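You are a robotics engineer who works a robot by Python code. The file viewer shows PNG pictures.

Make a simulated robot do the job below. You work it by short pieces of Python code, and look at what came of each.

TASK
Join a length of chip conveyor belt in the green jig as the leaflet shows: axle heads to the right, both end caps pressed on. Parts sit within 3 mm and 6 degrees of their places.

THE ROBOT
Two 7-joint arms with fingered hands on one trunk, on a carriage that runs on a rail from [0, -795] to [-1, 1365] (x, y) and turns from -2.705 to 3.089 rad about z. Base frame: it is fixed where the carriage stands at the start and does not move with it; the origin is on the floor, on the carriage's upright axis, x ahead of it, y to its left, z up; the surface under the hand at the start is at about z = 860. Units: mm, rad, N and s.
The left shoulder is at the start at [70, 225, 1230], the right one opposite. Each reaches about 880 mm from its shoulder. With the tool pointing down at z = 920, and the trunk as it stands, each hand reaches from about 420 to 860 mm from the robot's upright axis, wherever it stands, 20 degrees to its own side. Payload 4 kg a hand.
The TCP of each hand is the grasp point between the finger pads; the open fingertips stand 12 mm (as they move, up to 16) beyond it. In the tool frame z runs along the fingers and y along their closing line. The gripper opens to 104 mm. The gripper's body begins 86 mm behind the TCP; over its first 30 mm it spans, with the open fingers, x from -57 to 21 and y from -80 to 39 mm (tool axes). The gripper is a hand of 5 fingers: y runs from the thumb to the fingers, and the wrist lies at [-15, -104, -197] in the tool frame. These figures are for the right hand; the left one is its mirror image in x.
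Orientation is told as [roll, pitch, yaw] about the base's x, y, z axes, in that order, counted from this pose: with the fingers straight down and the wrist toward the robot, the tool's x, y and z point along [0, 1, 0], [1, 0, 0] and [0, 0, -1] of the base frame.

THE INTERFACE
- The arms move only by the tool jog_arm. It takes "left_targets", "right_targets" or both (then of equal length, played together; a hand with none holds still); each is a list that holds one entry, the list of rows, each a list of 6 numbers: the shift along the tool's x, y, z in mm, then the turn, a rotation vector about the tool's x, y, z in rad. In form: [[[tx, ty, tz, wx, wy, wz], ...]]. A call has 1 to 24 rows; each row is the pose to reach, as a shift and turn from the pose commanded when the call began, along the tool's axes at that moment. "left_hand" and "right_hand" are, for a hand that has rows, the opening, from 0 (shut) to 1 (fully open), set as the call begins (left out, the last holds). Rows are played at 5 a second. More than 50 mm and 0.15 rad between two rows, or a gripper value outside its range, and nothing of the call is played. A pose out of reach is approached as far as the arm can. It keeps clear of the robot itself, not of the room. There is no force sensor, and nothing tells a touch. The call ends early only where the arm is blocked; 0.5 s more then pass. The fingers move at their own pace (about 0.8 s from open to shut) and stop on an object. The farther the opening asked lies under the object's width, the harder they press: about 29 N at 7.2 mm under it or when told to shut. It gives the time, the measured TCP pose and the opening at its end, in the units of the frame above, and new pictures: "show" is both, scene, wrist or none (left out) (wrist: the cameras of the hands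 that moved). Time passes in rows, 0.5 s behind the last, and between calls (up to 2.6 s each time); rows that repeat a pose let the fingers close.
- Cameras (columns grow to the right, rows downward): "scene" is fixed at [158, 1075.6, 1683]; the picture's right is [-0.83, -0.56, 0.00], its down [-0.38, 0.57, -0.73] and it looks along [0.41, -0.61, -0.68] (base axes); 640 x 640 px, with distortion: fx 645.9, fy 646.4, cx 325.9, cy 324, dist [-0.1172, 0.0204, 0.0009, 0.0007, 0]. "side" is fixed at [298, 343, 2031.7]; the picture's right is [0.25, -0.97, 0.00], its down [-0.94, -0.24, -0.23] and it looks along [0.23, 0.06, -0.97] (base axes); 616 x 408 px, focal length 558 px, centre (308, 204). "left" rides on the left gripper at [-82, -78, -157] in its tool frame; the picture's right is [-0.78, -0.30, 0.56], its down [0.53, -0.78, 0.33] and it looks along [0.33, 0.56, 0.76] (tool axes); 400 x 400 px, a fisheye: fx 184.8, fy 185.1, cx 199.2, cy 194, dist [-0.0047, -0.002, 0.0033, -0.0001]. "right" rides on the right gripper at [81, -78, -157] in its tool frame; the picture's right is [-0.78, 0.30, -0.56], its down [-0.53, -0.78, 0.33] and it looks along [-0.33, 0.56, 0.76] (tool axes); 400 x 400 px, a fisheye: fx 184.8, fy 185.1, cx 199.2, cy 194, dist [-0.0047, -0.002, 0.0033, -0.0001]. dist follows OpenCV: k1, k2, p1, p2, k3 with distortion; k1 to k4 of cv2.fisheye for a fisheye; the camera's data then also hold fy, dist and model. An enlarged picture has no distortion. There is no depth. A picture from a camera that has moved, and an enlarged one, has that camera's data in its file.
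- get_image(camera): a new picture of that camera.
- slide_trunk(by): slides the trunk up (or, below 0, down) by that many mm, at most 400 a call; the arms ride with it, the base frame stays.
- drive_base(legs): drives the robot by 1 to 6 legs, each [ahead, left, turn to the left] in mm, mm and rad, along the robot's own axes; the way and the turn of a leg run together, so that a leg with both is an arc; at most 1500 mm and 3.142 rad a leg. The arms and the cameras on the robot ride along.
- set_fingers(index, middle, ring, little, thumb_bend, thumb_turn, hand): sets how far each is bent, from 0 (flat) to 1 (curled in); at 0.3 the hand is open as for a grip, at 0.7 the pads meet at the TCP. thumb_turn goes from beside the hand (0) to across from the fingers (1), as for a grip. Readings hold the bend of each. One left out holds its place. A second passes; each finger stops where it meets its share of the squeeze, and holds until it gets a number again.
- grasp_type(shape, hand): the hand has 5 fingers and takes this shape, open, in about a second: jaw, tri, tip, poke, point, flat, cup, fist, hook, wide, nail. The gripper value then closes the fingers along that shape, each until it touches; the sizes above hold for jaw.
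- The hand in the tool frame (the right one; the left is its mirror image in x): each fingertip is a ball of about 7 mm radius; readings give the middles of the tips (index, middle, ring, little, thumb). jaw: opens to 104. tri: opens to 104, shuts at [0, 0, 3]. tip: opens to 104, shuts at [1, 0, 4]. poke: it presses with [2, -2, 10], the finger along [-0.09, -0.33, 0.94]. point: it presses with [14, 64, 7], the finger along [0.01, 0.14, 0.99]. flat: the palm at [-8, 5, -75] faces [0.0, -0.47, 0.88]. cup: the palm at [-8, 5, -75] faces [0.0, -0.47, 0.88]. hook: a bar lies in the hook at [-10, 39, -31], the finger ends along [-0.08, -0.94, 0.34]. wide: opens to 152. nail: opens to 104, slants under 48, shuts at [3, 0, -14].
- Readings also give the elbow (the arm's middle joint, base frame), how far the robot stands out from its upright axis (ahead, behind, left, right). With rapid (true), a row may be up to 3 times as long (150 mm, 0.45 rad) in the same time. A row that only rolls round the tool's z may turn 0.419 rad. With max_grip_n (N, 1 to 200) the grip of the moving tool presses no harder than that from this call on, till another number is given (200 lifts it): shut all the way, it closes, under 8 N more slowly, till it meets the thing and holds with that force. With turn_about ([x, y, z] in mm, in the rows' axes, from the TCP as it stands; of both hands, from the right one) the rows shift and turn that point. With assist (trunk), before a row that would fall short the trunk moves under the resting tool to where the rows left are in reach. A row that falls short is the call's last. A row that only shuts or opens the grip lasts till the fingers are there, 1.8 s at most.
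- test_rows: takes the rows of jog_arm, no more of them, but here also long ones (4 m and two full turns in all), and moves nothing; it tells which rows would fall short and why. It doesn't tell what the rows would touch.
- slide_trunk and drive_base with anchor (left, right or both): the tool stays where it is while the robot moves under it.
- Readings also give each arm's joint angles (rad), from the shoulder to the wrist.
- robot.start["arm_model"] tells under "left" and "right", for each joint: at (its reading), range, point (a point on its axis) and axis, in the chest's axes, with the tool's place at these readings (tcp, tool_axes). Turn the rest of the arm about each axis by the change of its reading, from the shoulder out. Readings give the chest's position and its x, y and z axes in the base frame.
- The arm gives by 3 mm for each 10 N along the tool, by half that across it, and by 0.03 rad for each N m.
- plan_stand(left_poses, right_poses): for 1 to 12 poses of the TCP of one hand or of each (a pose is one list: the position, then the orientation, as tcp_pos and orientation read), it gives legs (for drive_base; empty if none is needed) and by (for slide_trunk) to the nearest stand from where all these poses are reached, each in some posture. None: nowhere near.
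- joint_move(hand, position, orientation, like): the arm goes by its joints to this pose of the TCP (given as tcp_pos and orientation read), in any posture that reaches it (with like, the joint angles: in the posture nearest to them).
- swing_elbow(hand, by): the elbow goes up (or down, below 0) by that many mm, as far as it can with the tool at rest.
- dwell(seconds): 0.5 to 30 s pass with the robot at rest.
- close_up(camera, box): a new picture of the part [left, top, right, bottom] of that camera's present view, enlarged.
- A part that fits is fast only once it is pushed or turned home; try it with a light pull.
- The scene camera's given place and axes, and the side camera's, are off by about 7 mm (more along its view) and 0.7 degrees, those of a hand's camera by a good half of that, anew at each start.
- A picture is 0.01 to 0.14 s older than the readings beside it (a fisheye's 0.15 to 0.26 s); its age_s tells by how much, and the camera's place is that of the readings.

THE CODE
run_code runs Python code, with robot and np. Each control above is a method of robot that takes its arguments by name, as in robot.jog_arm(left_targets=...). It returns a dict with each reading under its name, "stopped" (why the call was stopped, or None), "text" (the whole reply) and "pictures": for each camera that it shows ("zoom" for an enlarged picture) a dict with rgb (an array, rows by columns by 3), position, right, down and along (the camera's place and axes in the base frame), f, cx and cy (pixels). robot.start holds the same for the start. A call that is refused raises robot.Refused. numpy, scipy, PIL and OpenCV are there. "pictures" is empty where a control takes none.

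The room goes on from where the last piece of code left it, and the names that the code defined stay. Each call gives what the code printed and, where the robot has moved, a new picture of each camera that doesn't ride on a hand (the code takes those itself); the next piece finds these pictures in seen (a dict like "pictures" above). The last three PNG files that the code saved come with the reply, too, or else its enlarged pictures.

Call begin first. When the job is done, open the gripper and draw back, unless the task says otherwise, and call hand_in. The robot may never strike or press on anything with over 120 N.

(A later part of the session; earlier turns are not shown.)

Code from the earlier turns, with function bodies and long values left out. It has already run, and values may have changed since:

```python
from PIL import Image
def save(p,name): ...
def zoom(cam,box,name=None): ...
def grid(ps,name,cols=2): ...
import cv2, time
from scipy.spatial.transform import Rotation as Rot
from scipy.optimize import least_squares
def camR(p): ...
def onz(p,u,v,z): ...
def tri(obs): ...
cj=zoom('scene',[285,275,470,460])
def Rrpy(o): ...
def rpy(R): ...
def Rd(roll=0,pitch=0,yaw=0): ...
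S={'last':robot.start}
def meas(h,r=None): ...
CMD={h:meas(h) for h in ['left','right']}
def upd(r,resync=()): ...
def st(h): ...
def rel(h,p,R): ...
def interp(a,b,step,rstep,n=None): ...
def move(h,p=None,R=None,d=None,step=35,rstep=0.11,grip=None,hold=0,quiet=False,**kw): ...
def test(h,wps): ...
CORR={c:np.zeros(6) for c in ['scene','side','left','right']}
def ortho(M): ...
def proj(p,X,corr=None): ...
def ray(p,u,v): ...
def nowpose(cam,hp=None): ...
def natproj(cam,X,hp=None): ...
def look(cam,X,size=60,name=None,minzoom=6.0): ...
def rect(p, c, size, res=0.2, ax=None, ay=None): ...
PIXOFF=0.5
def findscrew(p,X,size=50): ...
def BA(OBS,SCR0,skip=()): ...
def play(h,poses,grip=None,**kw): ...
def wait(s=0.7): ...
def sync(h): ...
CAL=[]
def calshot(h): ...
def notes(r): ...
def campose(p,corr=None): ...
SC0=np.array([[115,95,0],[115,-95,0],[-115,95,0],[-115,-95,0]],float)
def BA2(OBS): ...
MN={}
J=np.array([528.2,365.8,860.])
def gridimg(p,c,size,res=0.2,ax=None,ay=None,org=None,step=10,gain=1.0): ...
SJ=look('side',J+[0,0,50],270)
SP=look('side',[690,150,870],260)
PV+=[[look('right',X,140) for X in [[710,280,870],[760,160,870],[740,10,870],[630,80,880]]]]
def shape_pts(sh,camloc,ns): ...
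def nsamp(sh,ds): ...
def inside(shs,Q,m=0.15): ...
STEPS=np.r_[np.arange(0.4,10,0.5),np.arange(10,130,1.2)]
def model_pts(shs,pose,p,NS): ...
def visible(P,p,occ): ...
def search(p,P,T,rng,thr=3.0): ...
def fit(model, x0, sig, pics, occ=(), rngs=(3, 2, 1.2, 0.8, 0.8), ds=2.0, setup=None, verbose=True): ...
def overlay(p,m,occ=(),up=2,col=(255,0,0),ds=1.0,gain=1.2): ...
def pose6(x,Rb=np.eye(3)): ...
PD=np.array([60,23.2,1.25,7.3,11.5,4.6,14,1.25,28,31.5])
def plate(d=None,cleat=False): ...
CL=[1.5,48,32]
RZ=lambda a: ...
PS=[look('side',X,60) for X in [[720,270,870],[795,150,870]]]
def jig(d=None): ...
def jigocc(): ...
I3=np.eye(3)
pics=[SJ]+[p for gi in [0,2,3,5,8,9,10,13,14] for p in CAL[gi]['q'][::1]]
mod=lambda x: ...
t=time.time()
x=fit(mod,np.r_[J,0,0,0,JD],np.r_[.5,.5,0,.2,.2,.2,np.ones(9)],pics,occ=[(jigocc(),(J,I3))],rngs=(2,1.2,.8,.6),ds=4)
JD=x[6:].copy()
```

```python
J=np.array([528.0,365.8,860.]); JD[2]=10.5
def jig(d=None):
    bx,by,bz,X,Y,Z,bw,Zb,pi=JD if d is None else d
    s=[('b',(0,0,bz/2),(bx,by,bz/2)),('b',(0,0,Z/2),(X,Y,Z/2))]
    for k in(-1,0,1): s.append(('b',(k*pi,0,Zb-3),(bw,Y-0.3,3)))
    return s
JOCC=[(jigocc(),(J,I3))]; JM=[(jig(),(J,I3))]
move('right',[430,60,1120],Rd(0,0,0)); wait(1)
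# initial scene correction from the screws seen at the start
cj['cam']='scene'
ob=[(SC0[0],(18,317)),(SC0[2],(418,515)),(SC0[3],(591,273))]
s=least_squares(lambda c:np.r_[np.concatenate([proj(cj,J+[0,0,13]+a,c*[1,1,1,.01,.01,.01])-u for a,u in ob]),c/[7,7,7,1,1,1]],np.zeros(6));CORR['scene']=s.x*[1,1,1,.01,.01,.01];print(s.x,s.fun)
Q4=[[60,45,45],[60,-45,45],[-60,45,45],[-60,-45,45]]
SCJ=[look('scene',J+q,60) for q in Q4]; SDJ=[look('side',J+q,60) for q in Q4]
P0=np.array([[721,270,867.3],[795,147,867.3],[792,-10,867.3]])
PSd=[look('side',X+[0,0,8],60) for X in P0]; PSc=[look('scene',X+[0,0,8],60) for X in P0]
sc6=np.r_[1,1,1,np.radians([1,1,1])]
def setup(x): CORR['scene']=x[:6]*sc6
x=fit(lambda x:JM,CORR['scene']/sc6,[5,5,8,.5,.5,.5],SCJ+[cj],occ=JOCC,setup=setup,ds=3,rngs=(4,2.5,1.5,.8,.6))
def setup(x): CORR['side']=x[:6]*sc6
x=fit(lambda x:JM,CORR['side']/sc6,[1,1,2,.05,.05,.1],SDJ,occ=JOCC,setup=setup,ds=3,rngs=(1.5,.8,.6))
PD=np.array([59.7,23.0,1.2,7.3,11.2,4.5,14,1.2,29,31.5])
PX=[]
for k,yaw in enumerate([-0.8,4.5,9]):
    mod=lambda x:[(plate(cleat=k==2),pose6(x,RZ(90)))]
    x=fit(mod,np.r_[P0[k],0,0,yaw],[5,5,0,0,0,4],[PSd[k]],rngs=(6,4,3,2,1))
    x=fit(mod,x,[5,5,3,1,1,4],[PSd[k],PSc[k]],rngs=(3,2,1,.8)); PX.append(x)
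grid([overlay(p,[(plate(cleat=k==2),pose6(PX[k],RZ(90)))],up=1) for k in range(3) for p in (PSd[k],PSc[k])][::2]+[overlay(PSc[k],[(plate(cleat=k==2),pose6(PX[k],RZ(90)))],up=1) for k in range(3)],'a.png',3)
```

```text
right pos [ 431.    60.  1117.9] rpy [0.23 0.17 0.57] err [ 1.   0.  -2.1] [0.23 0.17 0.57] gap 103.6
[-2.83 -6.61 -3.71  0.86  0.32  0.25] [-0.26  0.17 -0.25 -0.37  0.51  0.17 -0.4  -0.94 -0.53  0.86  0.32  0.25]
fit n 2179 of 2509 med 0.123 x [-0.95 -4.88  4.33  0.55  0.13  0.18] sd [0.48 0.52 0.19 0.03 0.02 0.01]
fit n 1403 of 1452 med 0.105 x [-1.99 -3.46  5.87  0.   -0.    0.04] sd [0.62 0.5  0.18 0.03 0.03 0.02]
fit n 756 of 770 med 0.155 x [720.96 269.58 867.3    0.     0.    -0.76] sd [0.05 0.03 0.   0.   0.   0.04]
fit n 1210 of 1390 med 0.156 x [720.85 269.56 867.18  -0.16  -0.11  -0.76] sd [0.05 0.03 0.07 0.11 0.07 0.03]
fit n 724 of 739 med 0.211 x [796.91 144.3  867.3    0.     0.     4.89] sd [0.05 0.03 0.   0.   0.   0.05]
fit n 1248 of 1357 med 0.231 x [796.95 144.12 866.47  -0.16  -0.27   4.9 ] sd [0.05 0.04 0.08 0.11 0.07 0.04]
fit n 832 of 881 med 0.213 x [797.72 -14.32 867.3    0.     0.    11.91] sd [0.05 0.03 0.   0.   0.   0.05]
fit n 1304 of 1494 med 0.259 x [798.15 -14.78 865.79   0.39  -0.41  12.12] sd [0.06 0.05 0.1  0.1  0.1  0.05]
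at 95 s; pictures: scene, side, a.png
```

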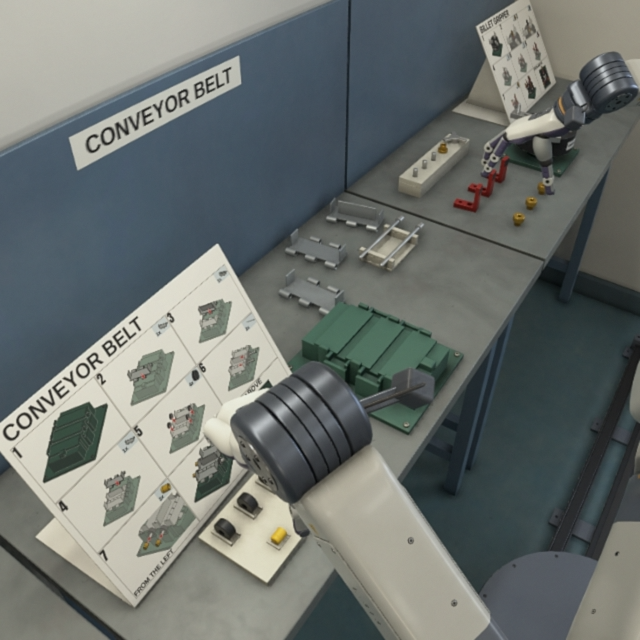

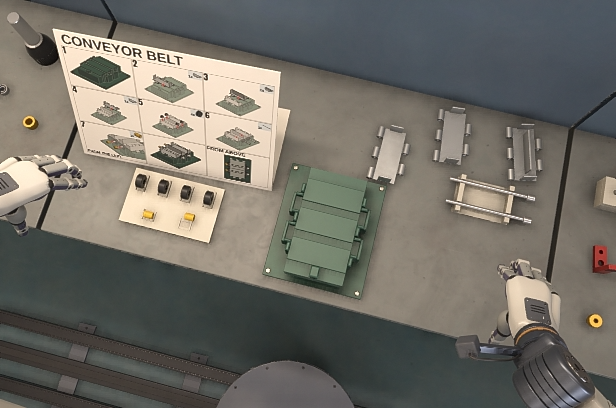

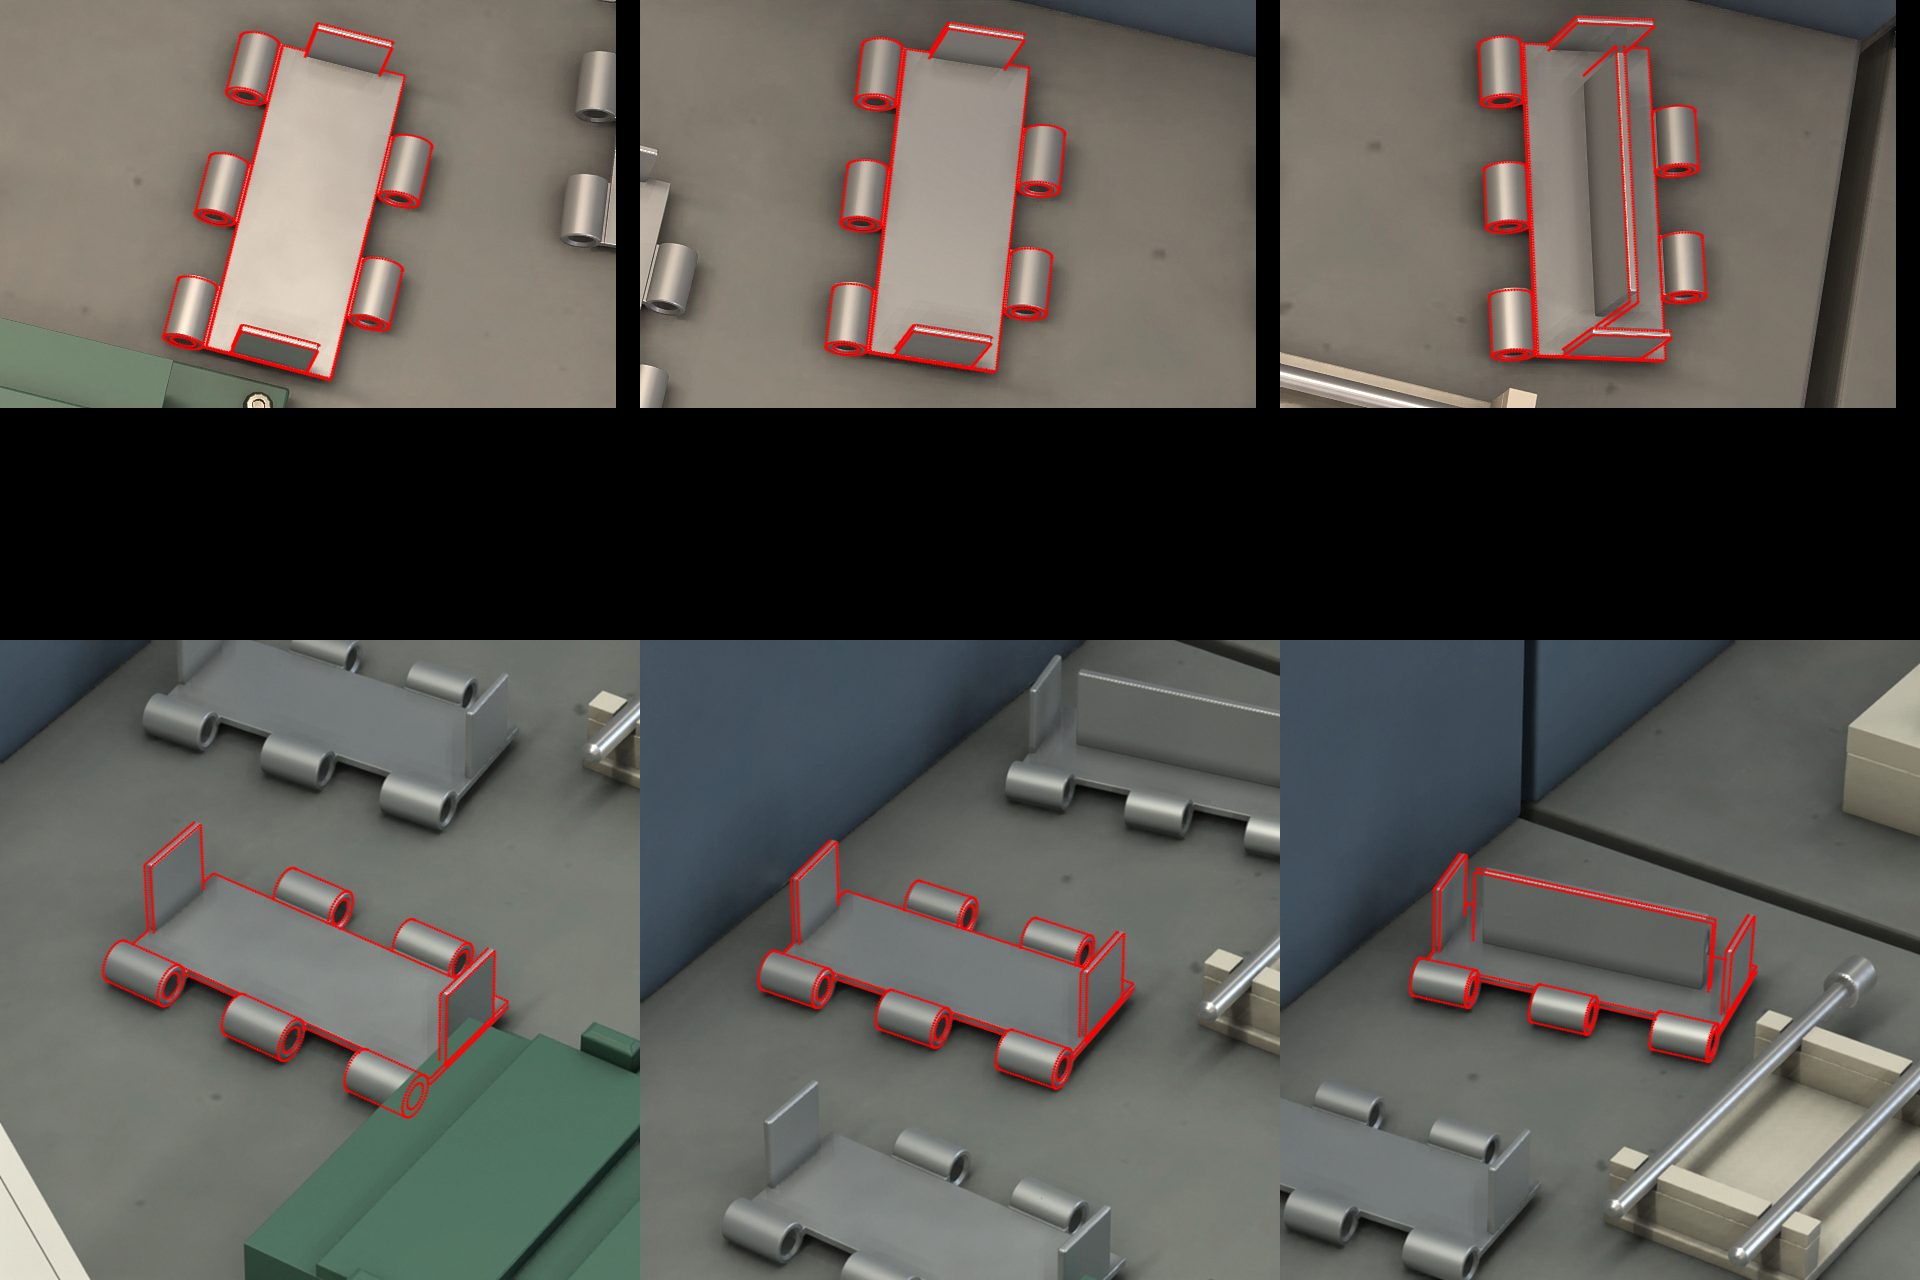

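```python
PX=[np.r_[x[:2],867.3,0,0,x[5]] for x in PX]
PX[1][:2]=[796.9,144.3];PX[2][:2]=[797.7,-14.3]
p=PSd[1]; print('wall',onz(p,420,5,860),onz(p,612,55,860))
AM=robot.start['arm_model']
def fk(h,q):
    m=AM[h];R=np.eye(3);t=np.zeros(3);pts=[]
    for i in range(7):
        a=np.array(m['axis'][i]);a/=np.linalg.norm(a);pt=np.array(m['point'][i]);pts.append(R@pt+t)
        Ri=Rot.from_rotvec(a*(q[i]-m['at'][i])).as_matrix(); t=R@(pt-Ri@pt)+t;R=R@Ri
    return R@np.array(m['tcp'])+t,R@ortho(np.array(m['tool_axes']).T),pts
def chest(r=None):
    r=r or S['last']; return np.array(r['chest position']),ortho(np.array(r['chest axes']).T)
def ik(h,p,R,q0,ch=None,w=0.02):
    c,Rc=ch or chest();rg=np.array(AM[h]['range']);mid=rg.mean(1);hf=(rg[:,1]-rg[:,0])/2
    def res(q):
        a,B,_=fk(h,q);return np.r_[(Rc@a+c-p),Rot.from_matrix(Rc@B@R.T).as_rotvec()*200,w*100*((q-mid)/hf)**3]
    s=least_squares(res,np.clip(q0,rg[:,0]+.01,rg[:,1]-.01),bounds=(rg[:,0],rg[:,1]));return s.x,np.linalg.norm(s.fun[:6]),Rc@fk(h,s.x)[2][3]+c
for h in ['left','right']:
    c,Rc=chest();a,B,_=fk(h,S['last'][h+'_joint angles']);print(h,Rc@a+c,meas(h)[0])
rs=np.random.RandomState(0)
def iks(h,p,R,ch=None,n=25):
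    rg=np.array(AM[h]['range']);out=[]
    for i in range(n):
        q,e,el=ik(h,np.array(p,float),R,rs.uniform(rg[:,0],rg[:,1]),ch)
        if e<1.5 and not any(np.abs(q-o).max()<.3 for o in out): out.append(q);print('  ',q,round(e,1),el)
    return out
for p,R in [([721,270,885],Rd(0,0,0)),([465,366,938],Rd(0,0,-90)),([591,366,938],Rd(0,0,-90))]:
    print(p);iks('left',p,R,(np.array([0,150,1230.]),I3))
print(S['last']['text'])
```

```text
wall [889.98 118.23 860.  ] [887.99  44.91 860.  ]
left [ 400.73  800.65 1151.47] [ 401.9  798.7 1150.6]
right [ 429.39   62.08 1119.36] [ 429.6   60.1 1118.9]
[721, 270, 885]
   [ 1.43  0.39 -1.8   1.16 -2.17  0.86 -2.05] 0.0 [ 387.9   486.99 1180.89]
   [ 0.78 -0.4   0.36  1.16  2.69  1.19  2.99] 0.0 [ 304.63  248.66 1017.87]
   [ 1.13  0.38 -1.23  1.17  0.66 -1.08  0.84] 0.0 [ 364.58  482.7  1097.18]
[465, 366, 938]
   [ 2.07 -0.29  2.57  1.84  1.44  1.31  0.31] 0.0 [ 366.51  287.62 1373.04]
   [ 1.2   1.1  -1.39  1.84 -1.24  1.07  2.14] 0.0 [ 231.14  669.31 1171.44]
   [ 0.94  1.06 -1.06  1.84  1.79 -1.2  -0.96] 0.0 [ 223.36  662.55 1130.97]
   [-1.12  2.22  0.66  1.84  2.5  -0.67 -1.37] 0.0 [ 269.78  639.38 1308.75]
   [ 2.07 -0.29  2.57  1.84 -1.71 -1.31 -2.83] 0.0 [ 366.52  287.65 1373.05]
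   [-1.01  2.33  0.47  1.84 -0.39  0.6   1.57] 0.0 [ 282.8   616.27 1341.86]
[591, 366, 938]
   [ 1.84 -0.27  2.38  1.28  1.49  1.47  0.67] 0.0 [ 393.73  298.71 1303.44]
   [ 1.33  0.79 -1.47  1.28 -1.1   1.19  1.91] 0.0 [ 316.48  603.   1172.71]
   [ 1.14  0.75 -1.13  1.29  1.82 -1.34 -1.17] 0.0 [ 310.31  594.22 1128.96]
   [ 1.82 -0.28  2.35  1.28 -1.62 -1.49 -2.48] 0.0 [ 393.69  294.35 1298.78]
clock: 95.1
left_tcp_pos: [401.9, 798.7, 1150.6]
left_orientation: [0.0, 0.007, -0.525]
left_finger_gap: 103.7
left_shape: jaw
left_bend: [0.3, 0.3, 0.3, 0.3, 0.3, 0.97]
left_fingertips: [[-5.6, 58.7, 1.9], [11.5, 58.5, 4.0], [27.9, 60.3, -0.2], [43.1, 57.9, -18.5], [0.4, -59.3, 2.6]]
left_joint angles: [-0.222, 1.272, 0.833, 1.951, 1.684, -1.613, -0.26]
left_elbow: [67.0, 891.8, 1157.6]
right_tcp_pos: [429.6, 60.1, 1118.9]
right_orientation: [0.002, 0.001, 0.009]
right_finger_gap: 103.6
right_shape: jaw
right_bend: [0.3, 0.3, 0.3, 0.3, 0.3, 0.97]
right_fingertips: [[6.3, 57.4, 3.3], [-10.8, 58.3, 4.2], [-28.2, 60.1, 0.2], [-43.7, 56.4, -19.2], [-0.3, -59.6, 1.9]]
right_joint angles: [1.92, 1.393, -1.642, 2.409, -1.878, 1.363, -2.101]
right_elbow: [147.2, -219.7, 1267.1]
trunk travel left (down, up): [-737.0, 203.0]
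robot x, y, heading: [-0.6, 338.1, -0.004]
stands out: [506.0, 228.0, 1246.0, 1355.0]
chest position: [0.4, 341.2, 1242.5]
chest axes: [[1.0, -0.0016, -0.0001], [0.0016, 1.0, 0.0], [0.0001, 0.0, 1.0]]
at 95 s; pictures: none, as the robot has not moved
```

```python
def drive(y):
    dy=y-S['last']['chest position'][1]
    upd(robot.drive_base(legs=[[0,float(dy),0]])); wait(0.7); sync('left'); sync('right'); print('chest',S['last']['chest position'],notes(S['last']))
def jmove(h,p,R,like):
    q,e,el=ik(h,np.array(p,float),R,np.array(like)); print('ik',q,e,el)
    r=upd(robot.joint_move(hand=h,position=list(map(float,p)),orientation=list(map(float,rpy(R))),like=list(map(float,q)))); print(notes(r)); wait(0.7); CMD[h]=(np.array(p,float),R); st(h); print(S['last'][h+'_joint angles'])
drive(150)
jmove('left',[480,480,1160],Rd(0,0,-30),[1.0,0.9,-1.1,1.8,1.2,-1.2,0.2])
r=upd(robot.grasp_type(shape='wide',hand='left'));print(r['left_fingertips'],r['left_bend'],r['left_finger_gap'])
for g in [0.88,0.8,0.74]:
    move('left',grip=g,hold=3,quiet=True);r=S['last'];print(g,r['left_fingertips'],r['left_bend'],r['left_finger_gap'])
move('left',grip=0.88,hold=3);wait()
p,R=meas('left')
grid([look(c,p+R@[0,0,-30],230) for c in ['scene','side','right','left']],'a.png')
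```

```text
chest [0.0, 146.7, 1241.8] []
ik [ 1.48  1.41 -1.1   2.01  1.66 -1.28  0.1 ] 0.003879062488106526 [ 142.67  704.42 1244.49]
[]
left pos [ 480.5  479.9 1160.1] rpy [ -0.29  -0.06 -30.37] err [ 0.5 -0.1  0.1] [-0.28  0.09 -0.37] gap 103.7
[1.323, 1.405, -0.944, 2.014, 1.646, -1.286, 0.093]
[[-6.2, 81.2, -14.1], [10.8, 81.4, -11.6], [27.1, 79.2, -14.8], [44.8, 73.2, -33.2], [-0.5, -82.7, -15.2]] [0.15, 0.17, 0.16, 0.06, 0.0, 1.0] 151.2
0.88 [[-6.4, 73.7, -6.3], [11.0, 74.3, -5.7], [27.0, 74.9, -9.0], [42.8, 70.1, -28.7], [-0.1, -73.4, -6.7]] [0.21, 0.22, 0.2, 0.12, 0.0, 1.0] 132.1
0.8 [[-5.6, 66.7, -3.2], [10.8, 66.9, -0.8], [26.9, 68.6, -5.0], [43.2, 65.0, -25.2], [0.7, -67.8, -3.1]] [0.26, 0.26, 0.24, 0.19, 0.04, 0.97] 120.4
0.74 [[-6.2, 63.5, -0.2], [10.6, 64.2, 1.2], [26.6, 63.6, -1.6], [42.7, 59.0, -20.2], [-0.8, -62.7, -0.7]] [0.28, 0.28, 0.27, 0.27, 0.2, 0.97] 114.0
left pos [ 480.5  479.8 1160.1] rpy [ -0.29  -0.06 -30.37] err [ 0.5 -0.2  0.1] [-0.28  0.09 -0.37] gap 133.7
at 111 s; pictures: scene, side, a.png
```

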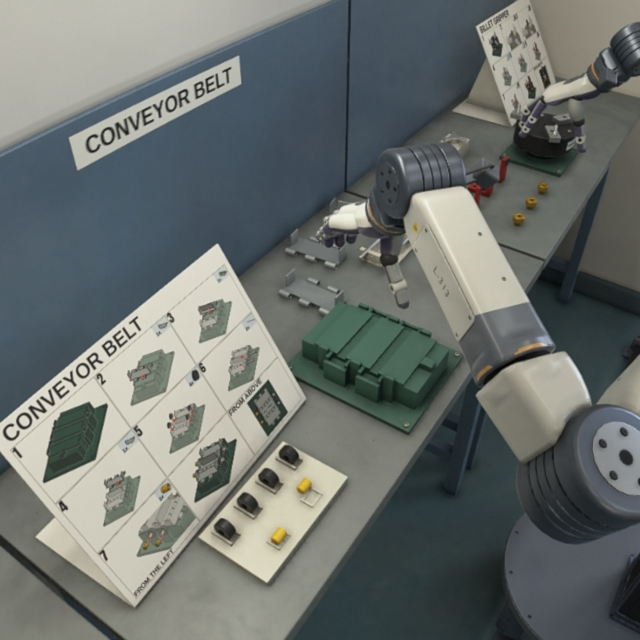

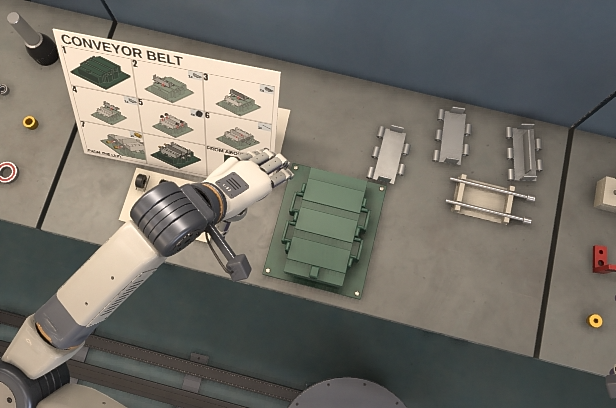

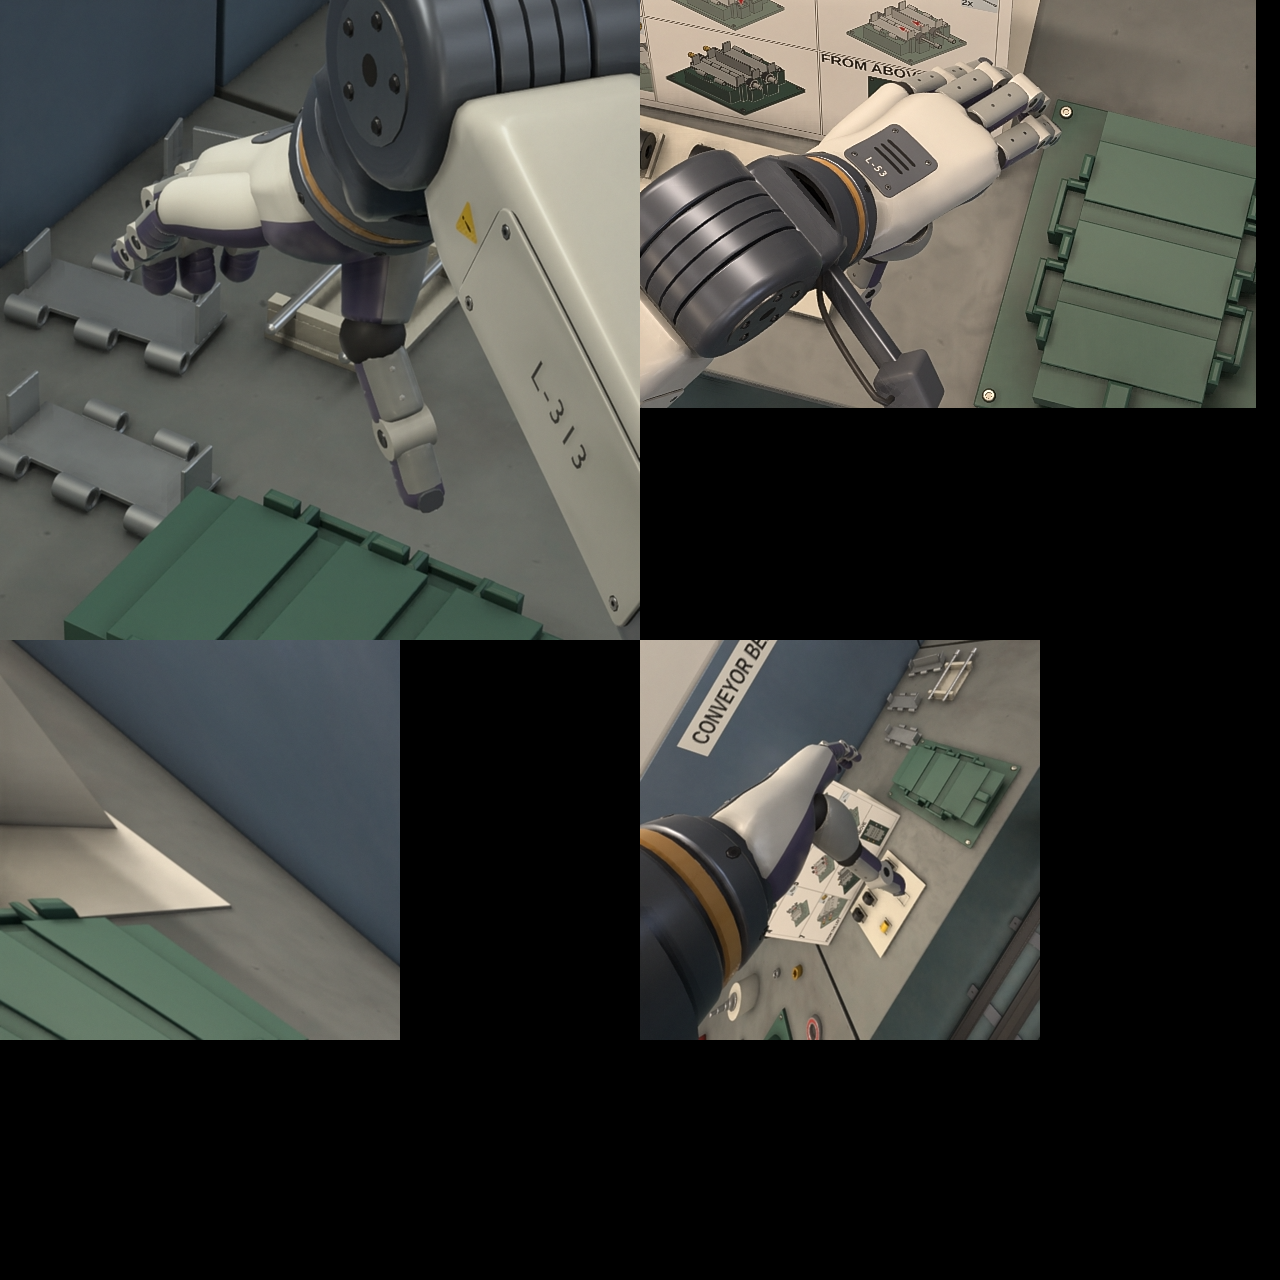

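```python
move('left',[480,430,1130],Rd(35,0,25),grip=0.8);wait()
p,R=meas('left'); print(R, S['last']['left_fingertips'])
q=look('scene',p+R@[0,0,-30],200)
def toolview(q,h,x=0,size=(120,200),zc=-35,res=0.25):
    p,R=meas(h); return gridimg(q,p+R@[x,0,zc],size,res,ax=-R[:,2],ay=R[:,1],org=p,gain=1.3)
grid([toolview(q,'left',0),toolview(q,'left',11)],'a.png')
```

```text
left pos [ 480.5  431.  1130.9] rpy [34.84 -0.06 24.98] err [0.5 1.  0.9] [-0.12 -0.12 -0.02] gap 122.1
[[-0.35  0.91 -0.24]
 [ 0.74  0.42  0.52]
 [ 0.57  0.   -0.82]] [[-6.1, 68.0, -1.1], [11.5, 68.4, -0.8], [26.3, 68.1, -5.1], [42.9, 65.6, -25.0], [0.4, -68.1, -2.7]]
at 115 s; pictures: scene, side, a.png
```

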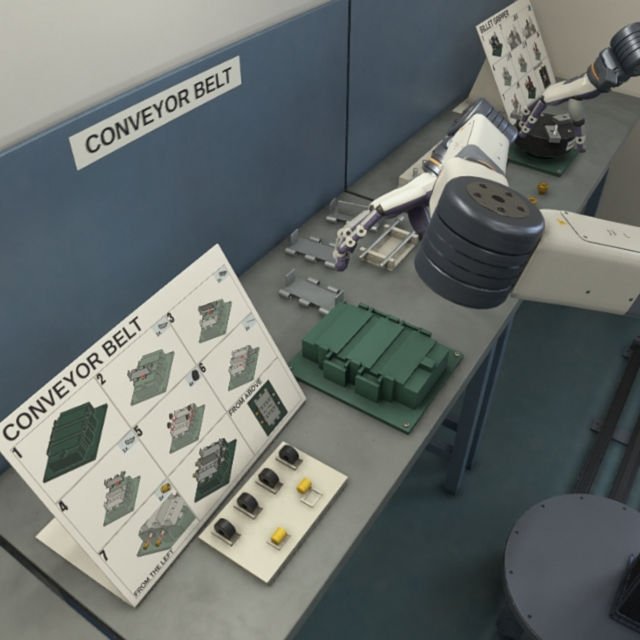

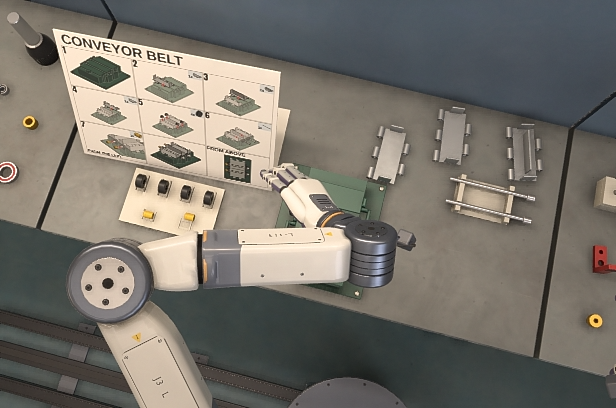

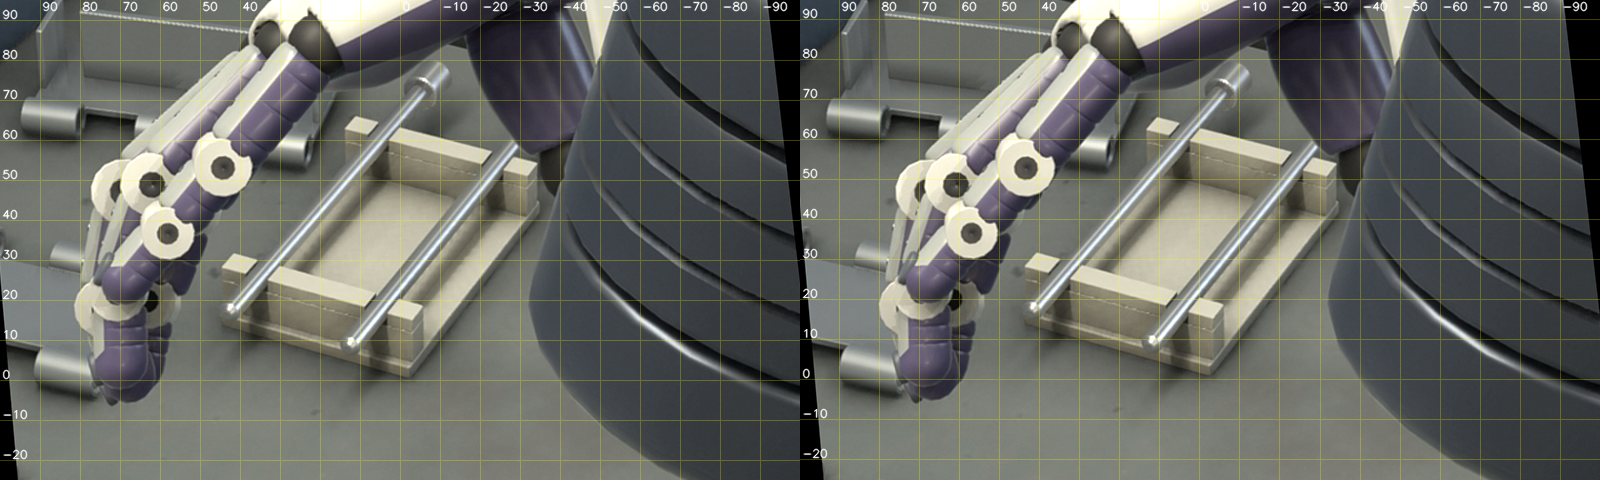

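```python
move('left',[480,470,1130],Rd(10,0,-25));wait()
ims=[]
for g in [0.86,0.8,0.74,0.68]:
    move('left',grip=g,hold=3,quiet=True);wait();p,R=meas('left'); print(S['last']['left_fingertips'],S['last']['left_bend'])
    ims.append(toolview(look('scene',p+R@[0,0,-30],200),'left',0))
grid(ims,'a.png')
```

```text
left pos [ 479.5  469.6 1130.6] rpy [  9.97   0.   -25.15] err [-0.5 -0.4  0.6] [-0.03  0.01 -0.15] gap 122.1
[[-5.2, 72.1, -4.5], [10.7, 71.4, -4.3], [26.4, 72.6, -8.2], [43.6, 68.0, -27.2], [-0.2, -72.6, -6.4]] [0.23, 0.23, 0.21, 0.14, 0.0, 1.0]
[[-6.1, 66.5, -3.2], [10.6, 67.8, -1.6], [27.2, 67.3, -4.6], [41.5, 61.4, -22.5], [-0.1, -68.1, -3.8]] [0.26, 0.25, 0.24, 0.22, 0.0, 0.99]
[[-5.4, 63.2, 0.8], [12.0, 63.1, 2.6], [27.5, 64.0, -1.5], [42.6, 60.7, -21.2], [0.0, -63.7, -1.2]] [0.28, 0.28, 0.28, 0.24, 0.38, 0.97]
[[-5.8, 55.9, 4.0], [10.5, 58.1, 3.7], [27.1, 60.0, 0.4], [43.1, 56.9, -19.0], [0.7, -59.4, 1.8]] [0.31, 0.3, 0.3, 0.3, 0.33, 0.97]
at 127 s; pictures: scene, side, a.png
```

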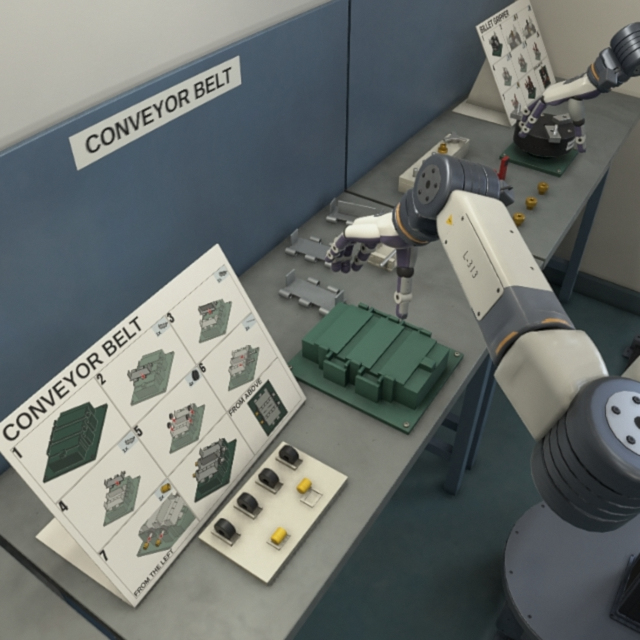

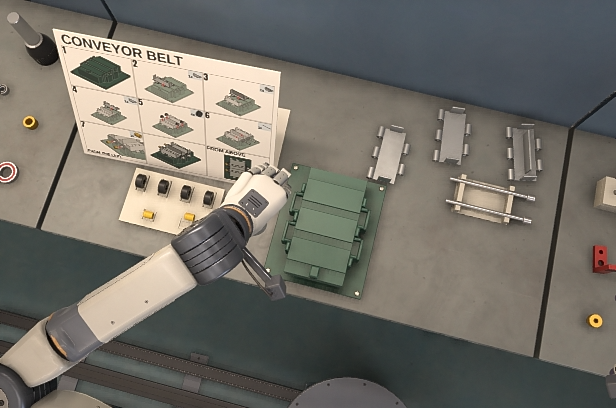

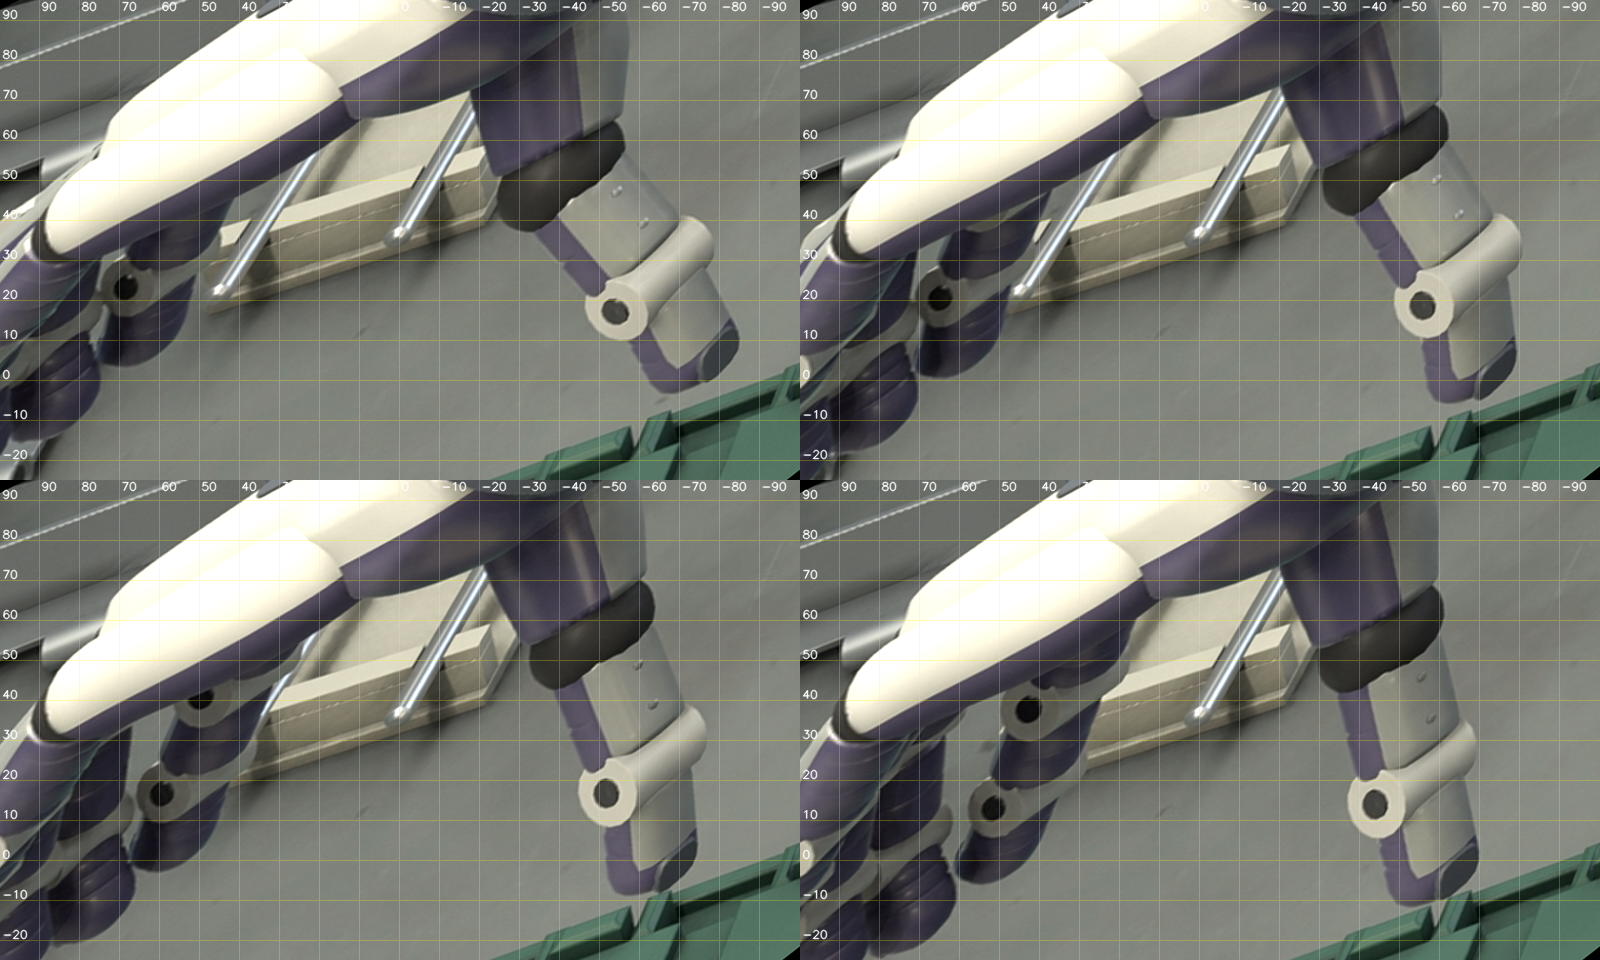

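```python
def PP(k): return pose6(PX[k],RZ(90))
def grasp_plate_pose(k,dz=0):
    R=Rd(0,0,PX[k][5]); return np.r_[PX[k][:2],884+dz]-R[:,0]*2.5,R
p,R=grasp_plate_pose(0)
test('left',[(p+[0,0,150],R),(p,R),(p+[0,0,100],R),(J+[-63,0,140],Rd(0,0,-90)),(J+[-63,0,76],Rd(0,0,-90))])
move('left',p+[0,0,170],R,grip=0.89); move('left',p+[0,0,40],R,step=25); wait(1)
def intool(h,pose,pic):
    # pose of an object in the tool frame, by the camera pose of that picture
    Rt=pic['_R']@MN[h][1].T; pt=pic['position']-Rt@MN[h][0]
    d=pic.get('adj')
    if d is not None:
        Rt=Rot.from_rotvec(d[3:]).as_matrix()@Rt; pt=pic['position']+d[:3]-Rt@MN[h][0]
    return Rt.T@(pose[0]-pt),Rt.T@pose[1]
q=look('left',PP(0)[0]+[0,0,10],130)
mod=lambda x:[(plate(),pose6(x,RZ(90)))]
x=fit(mod,PX[0],[3,3,3,.3,.3,1],[q],rngs=(4,2.5,1.5,1,.8))
t,Rr=intool('left',mod(x)[0][1],q);print(t,Rr)
grid([overlay(q,mod(x),up=1.5),look('scene',p+[0,0,20],150)],'a.png')
```

```text
every row is in reach
left fingertips at the last pose, as now bent (base frame): [[459.0, 310.0, 932.0], [476.0, 308.0, 932.0], [492.0, 306.0, 936.0], [508.0, 309.0, 955.0], [465.0, 425.0, 934.0]]
left pos [ 719.7  266.6 1054.7] rpy [-0.17  0.06 -0.97] err [-1.12 -0.46  0.7 ] [-0.17  0.06 -0.21] gap 135.3
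left pos [720.1 266.7 923.7] rpy [-0.17  0.11 -0.97] err [-0.72 -0.36 -0.3 ] [-0.17  0.12 -0.21] gap 135.1
fit n 46 of 722 med 0.166 x [718.46 269.04 867.54   0.     0.04  -1.6 ] sd [0.24 0.6  1.09 0.3  0.29 0.25]
[ 2.72 -1.82 54.08] [[ 1.    0.01 -0.  ]
 [ 0.01 -1.   -0.  ]
 [-0.    0.   -1.  ]]
at 133 s; pictures: scene, side, a.png
```

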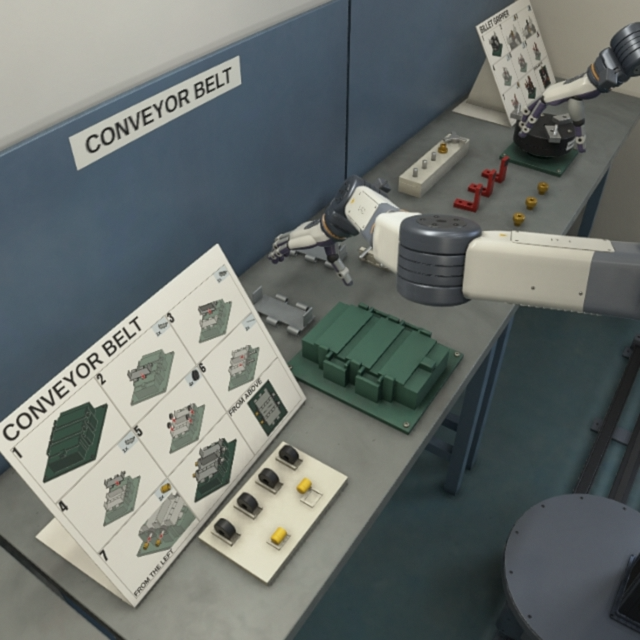

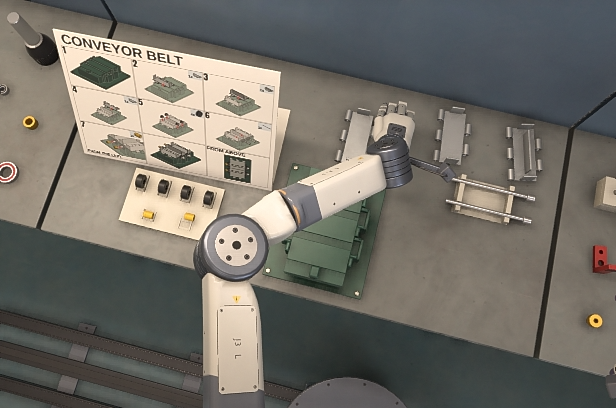

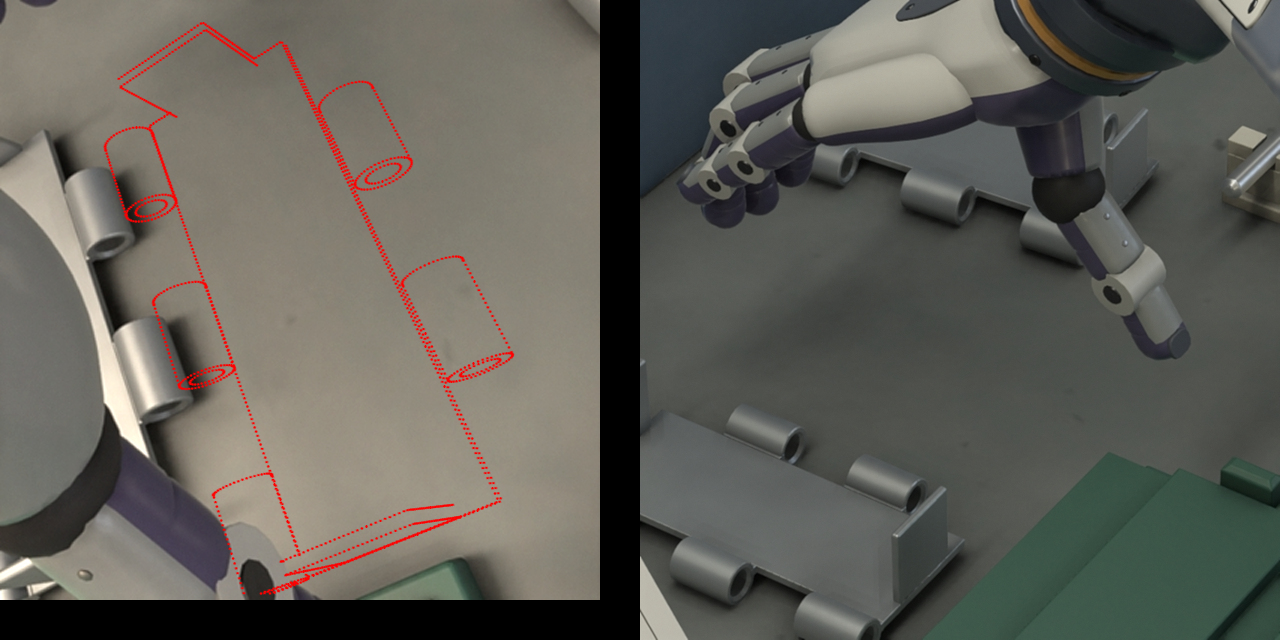

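```python
move('left',d=[0,0,100]); move('left',[500,450,1130],Rd(0,0,-20)); wait(1)
q=look('side',[760,180,870],330)
Image.fromarray(gridimg(q,[760,180,868],(240,560),0.4,gain=1.1,step=20)).save('a.png')
```

```text
left pos [ 722.   269.  1023.5] rpy [-0.06  0.06 -0.97] err [ 1.18  1.94 -0.5 ] [-0.06  0.06 -0.21] gap 135.2
left pos [ 499.5  451.  1132.4] rpy [  0.06   0.   -20.05] err [-0.5  1.   2.4] [ 0.05 -0.02 -0.05] gap 135.2
at 138 s; pictures: scene, side, a.png
```

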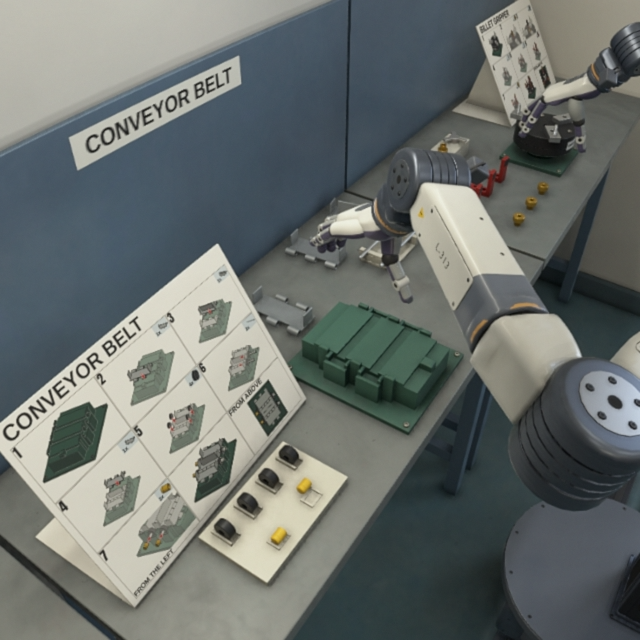

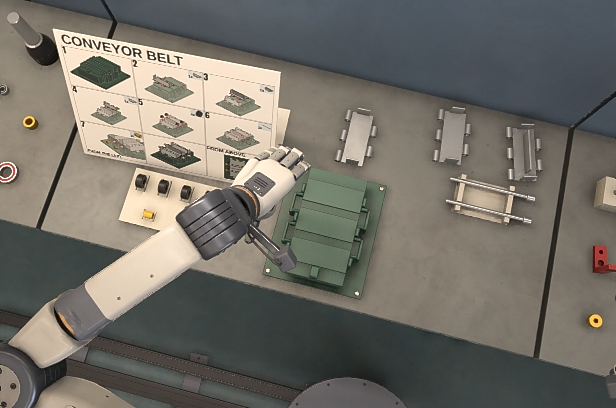

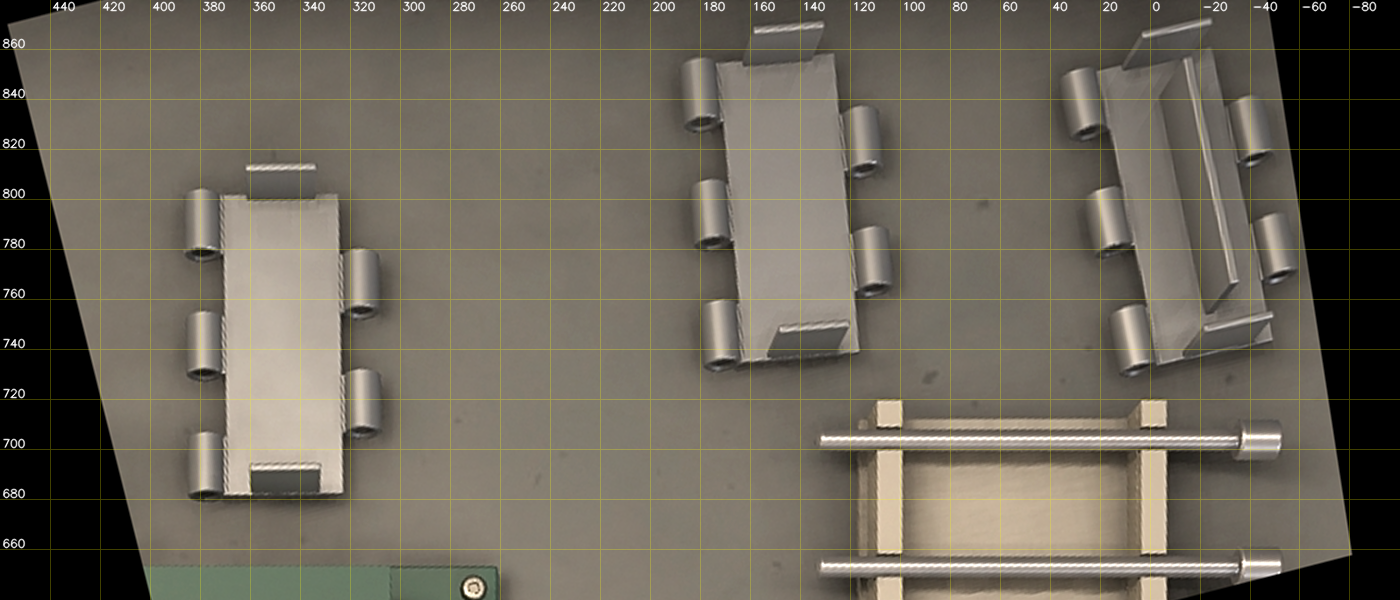

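```python
def locate_plate(k,x0):
    q=look('side',np.r_[x0[:2],875],60); mod=lambda x:[(plate(cleat=k==2),pose6(x,RZ(90)))]
    PX[k]=fit(mod,x0,[5,5,0,0,0,4],[q],rngs=(5,3,2,1,.8)); return q
q=locate_plate(0,np.r_[742,347,867.3,0,0,.8])
p,R=grasp_plate_pose(0)
move('left',p+[0,0,150],R,grip=0.89); move('left',p+[0,0,35],R,step=25); wait(1)
q=look('left',PP(0)[0]+[0,0,10],130)
mod=lambda x:[(plate(),pose6(x,RZ(90)))]
x=fit(mod,PX[0],[3,3,3,.3,.3,1],[q],rngs=(4,2.5,1.5,1,.8))
t,Rr=intool('left',mod(x)[0][1],q);print(t,Rr)
grid([overlay(q,mod(x),up=1.5),look('scene',p+[0,0,20],150)],'a.png')
```

```text
fit n 805 of 824 med 0.142 x [742.13 346.74 867.3    0.     0.     0.85] sd [0.04 0.02 0.   0.   0.   0.03]
left pos [ 741.5  344.4 1033.5] rpy [0.06 0.   0.8 ] err [-0.67  0.16 -0.5 ] [ 0.06  0.   -0.05] gap 135.2
left pos [742.1 343.  917.6] rpy [0.23 0.   0.69] err [-0.07 -1.24 -1.4 ] [ 0.23  0.   -0.17] gap 135.2
fit n 666 of 726 med 0.177 x [741.06 347.13 866.38  -0.35   0.18   1.03] sd [0.06 0.07 0.18 0.15 0.13 0.06]
[ 3.35 -1.45 50.56] [[ 1.   -0.    0.01]
 [-0.   -1.    0.  ]
 [ 0.01 -0.   -1.  ]]
at 143 s; pictures: scene, side, a.png
```

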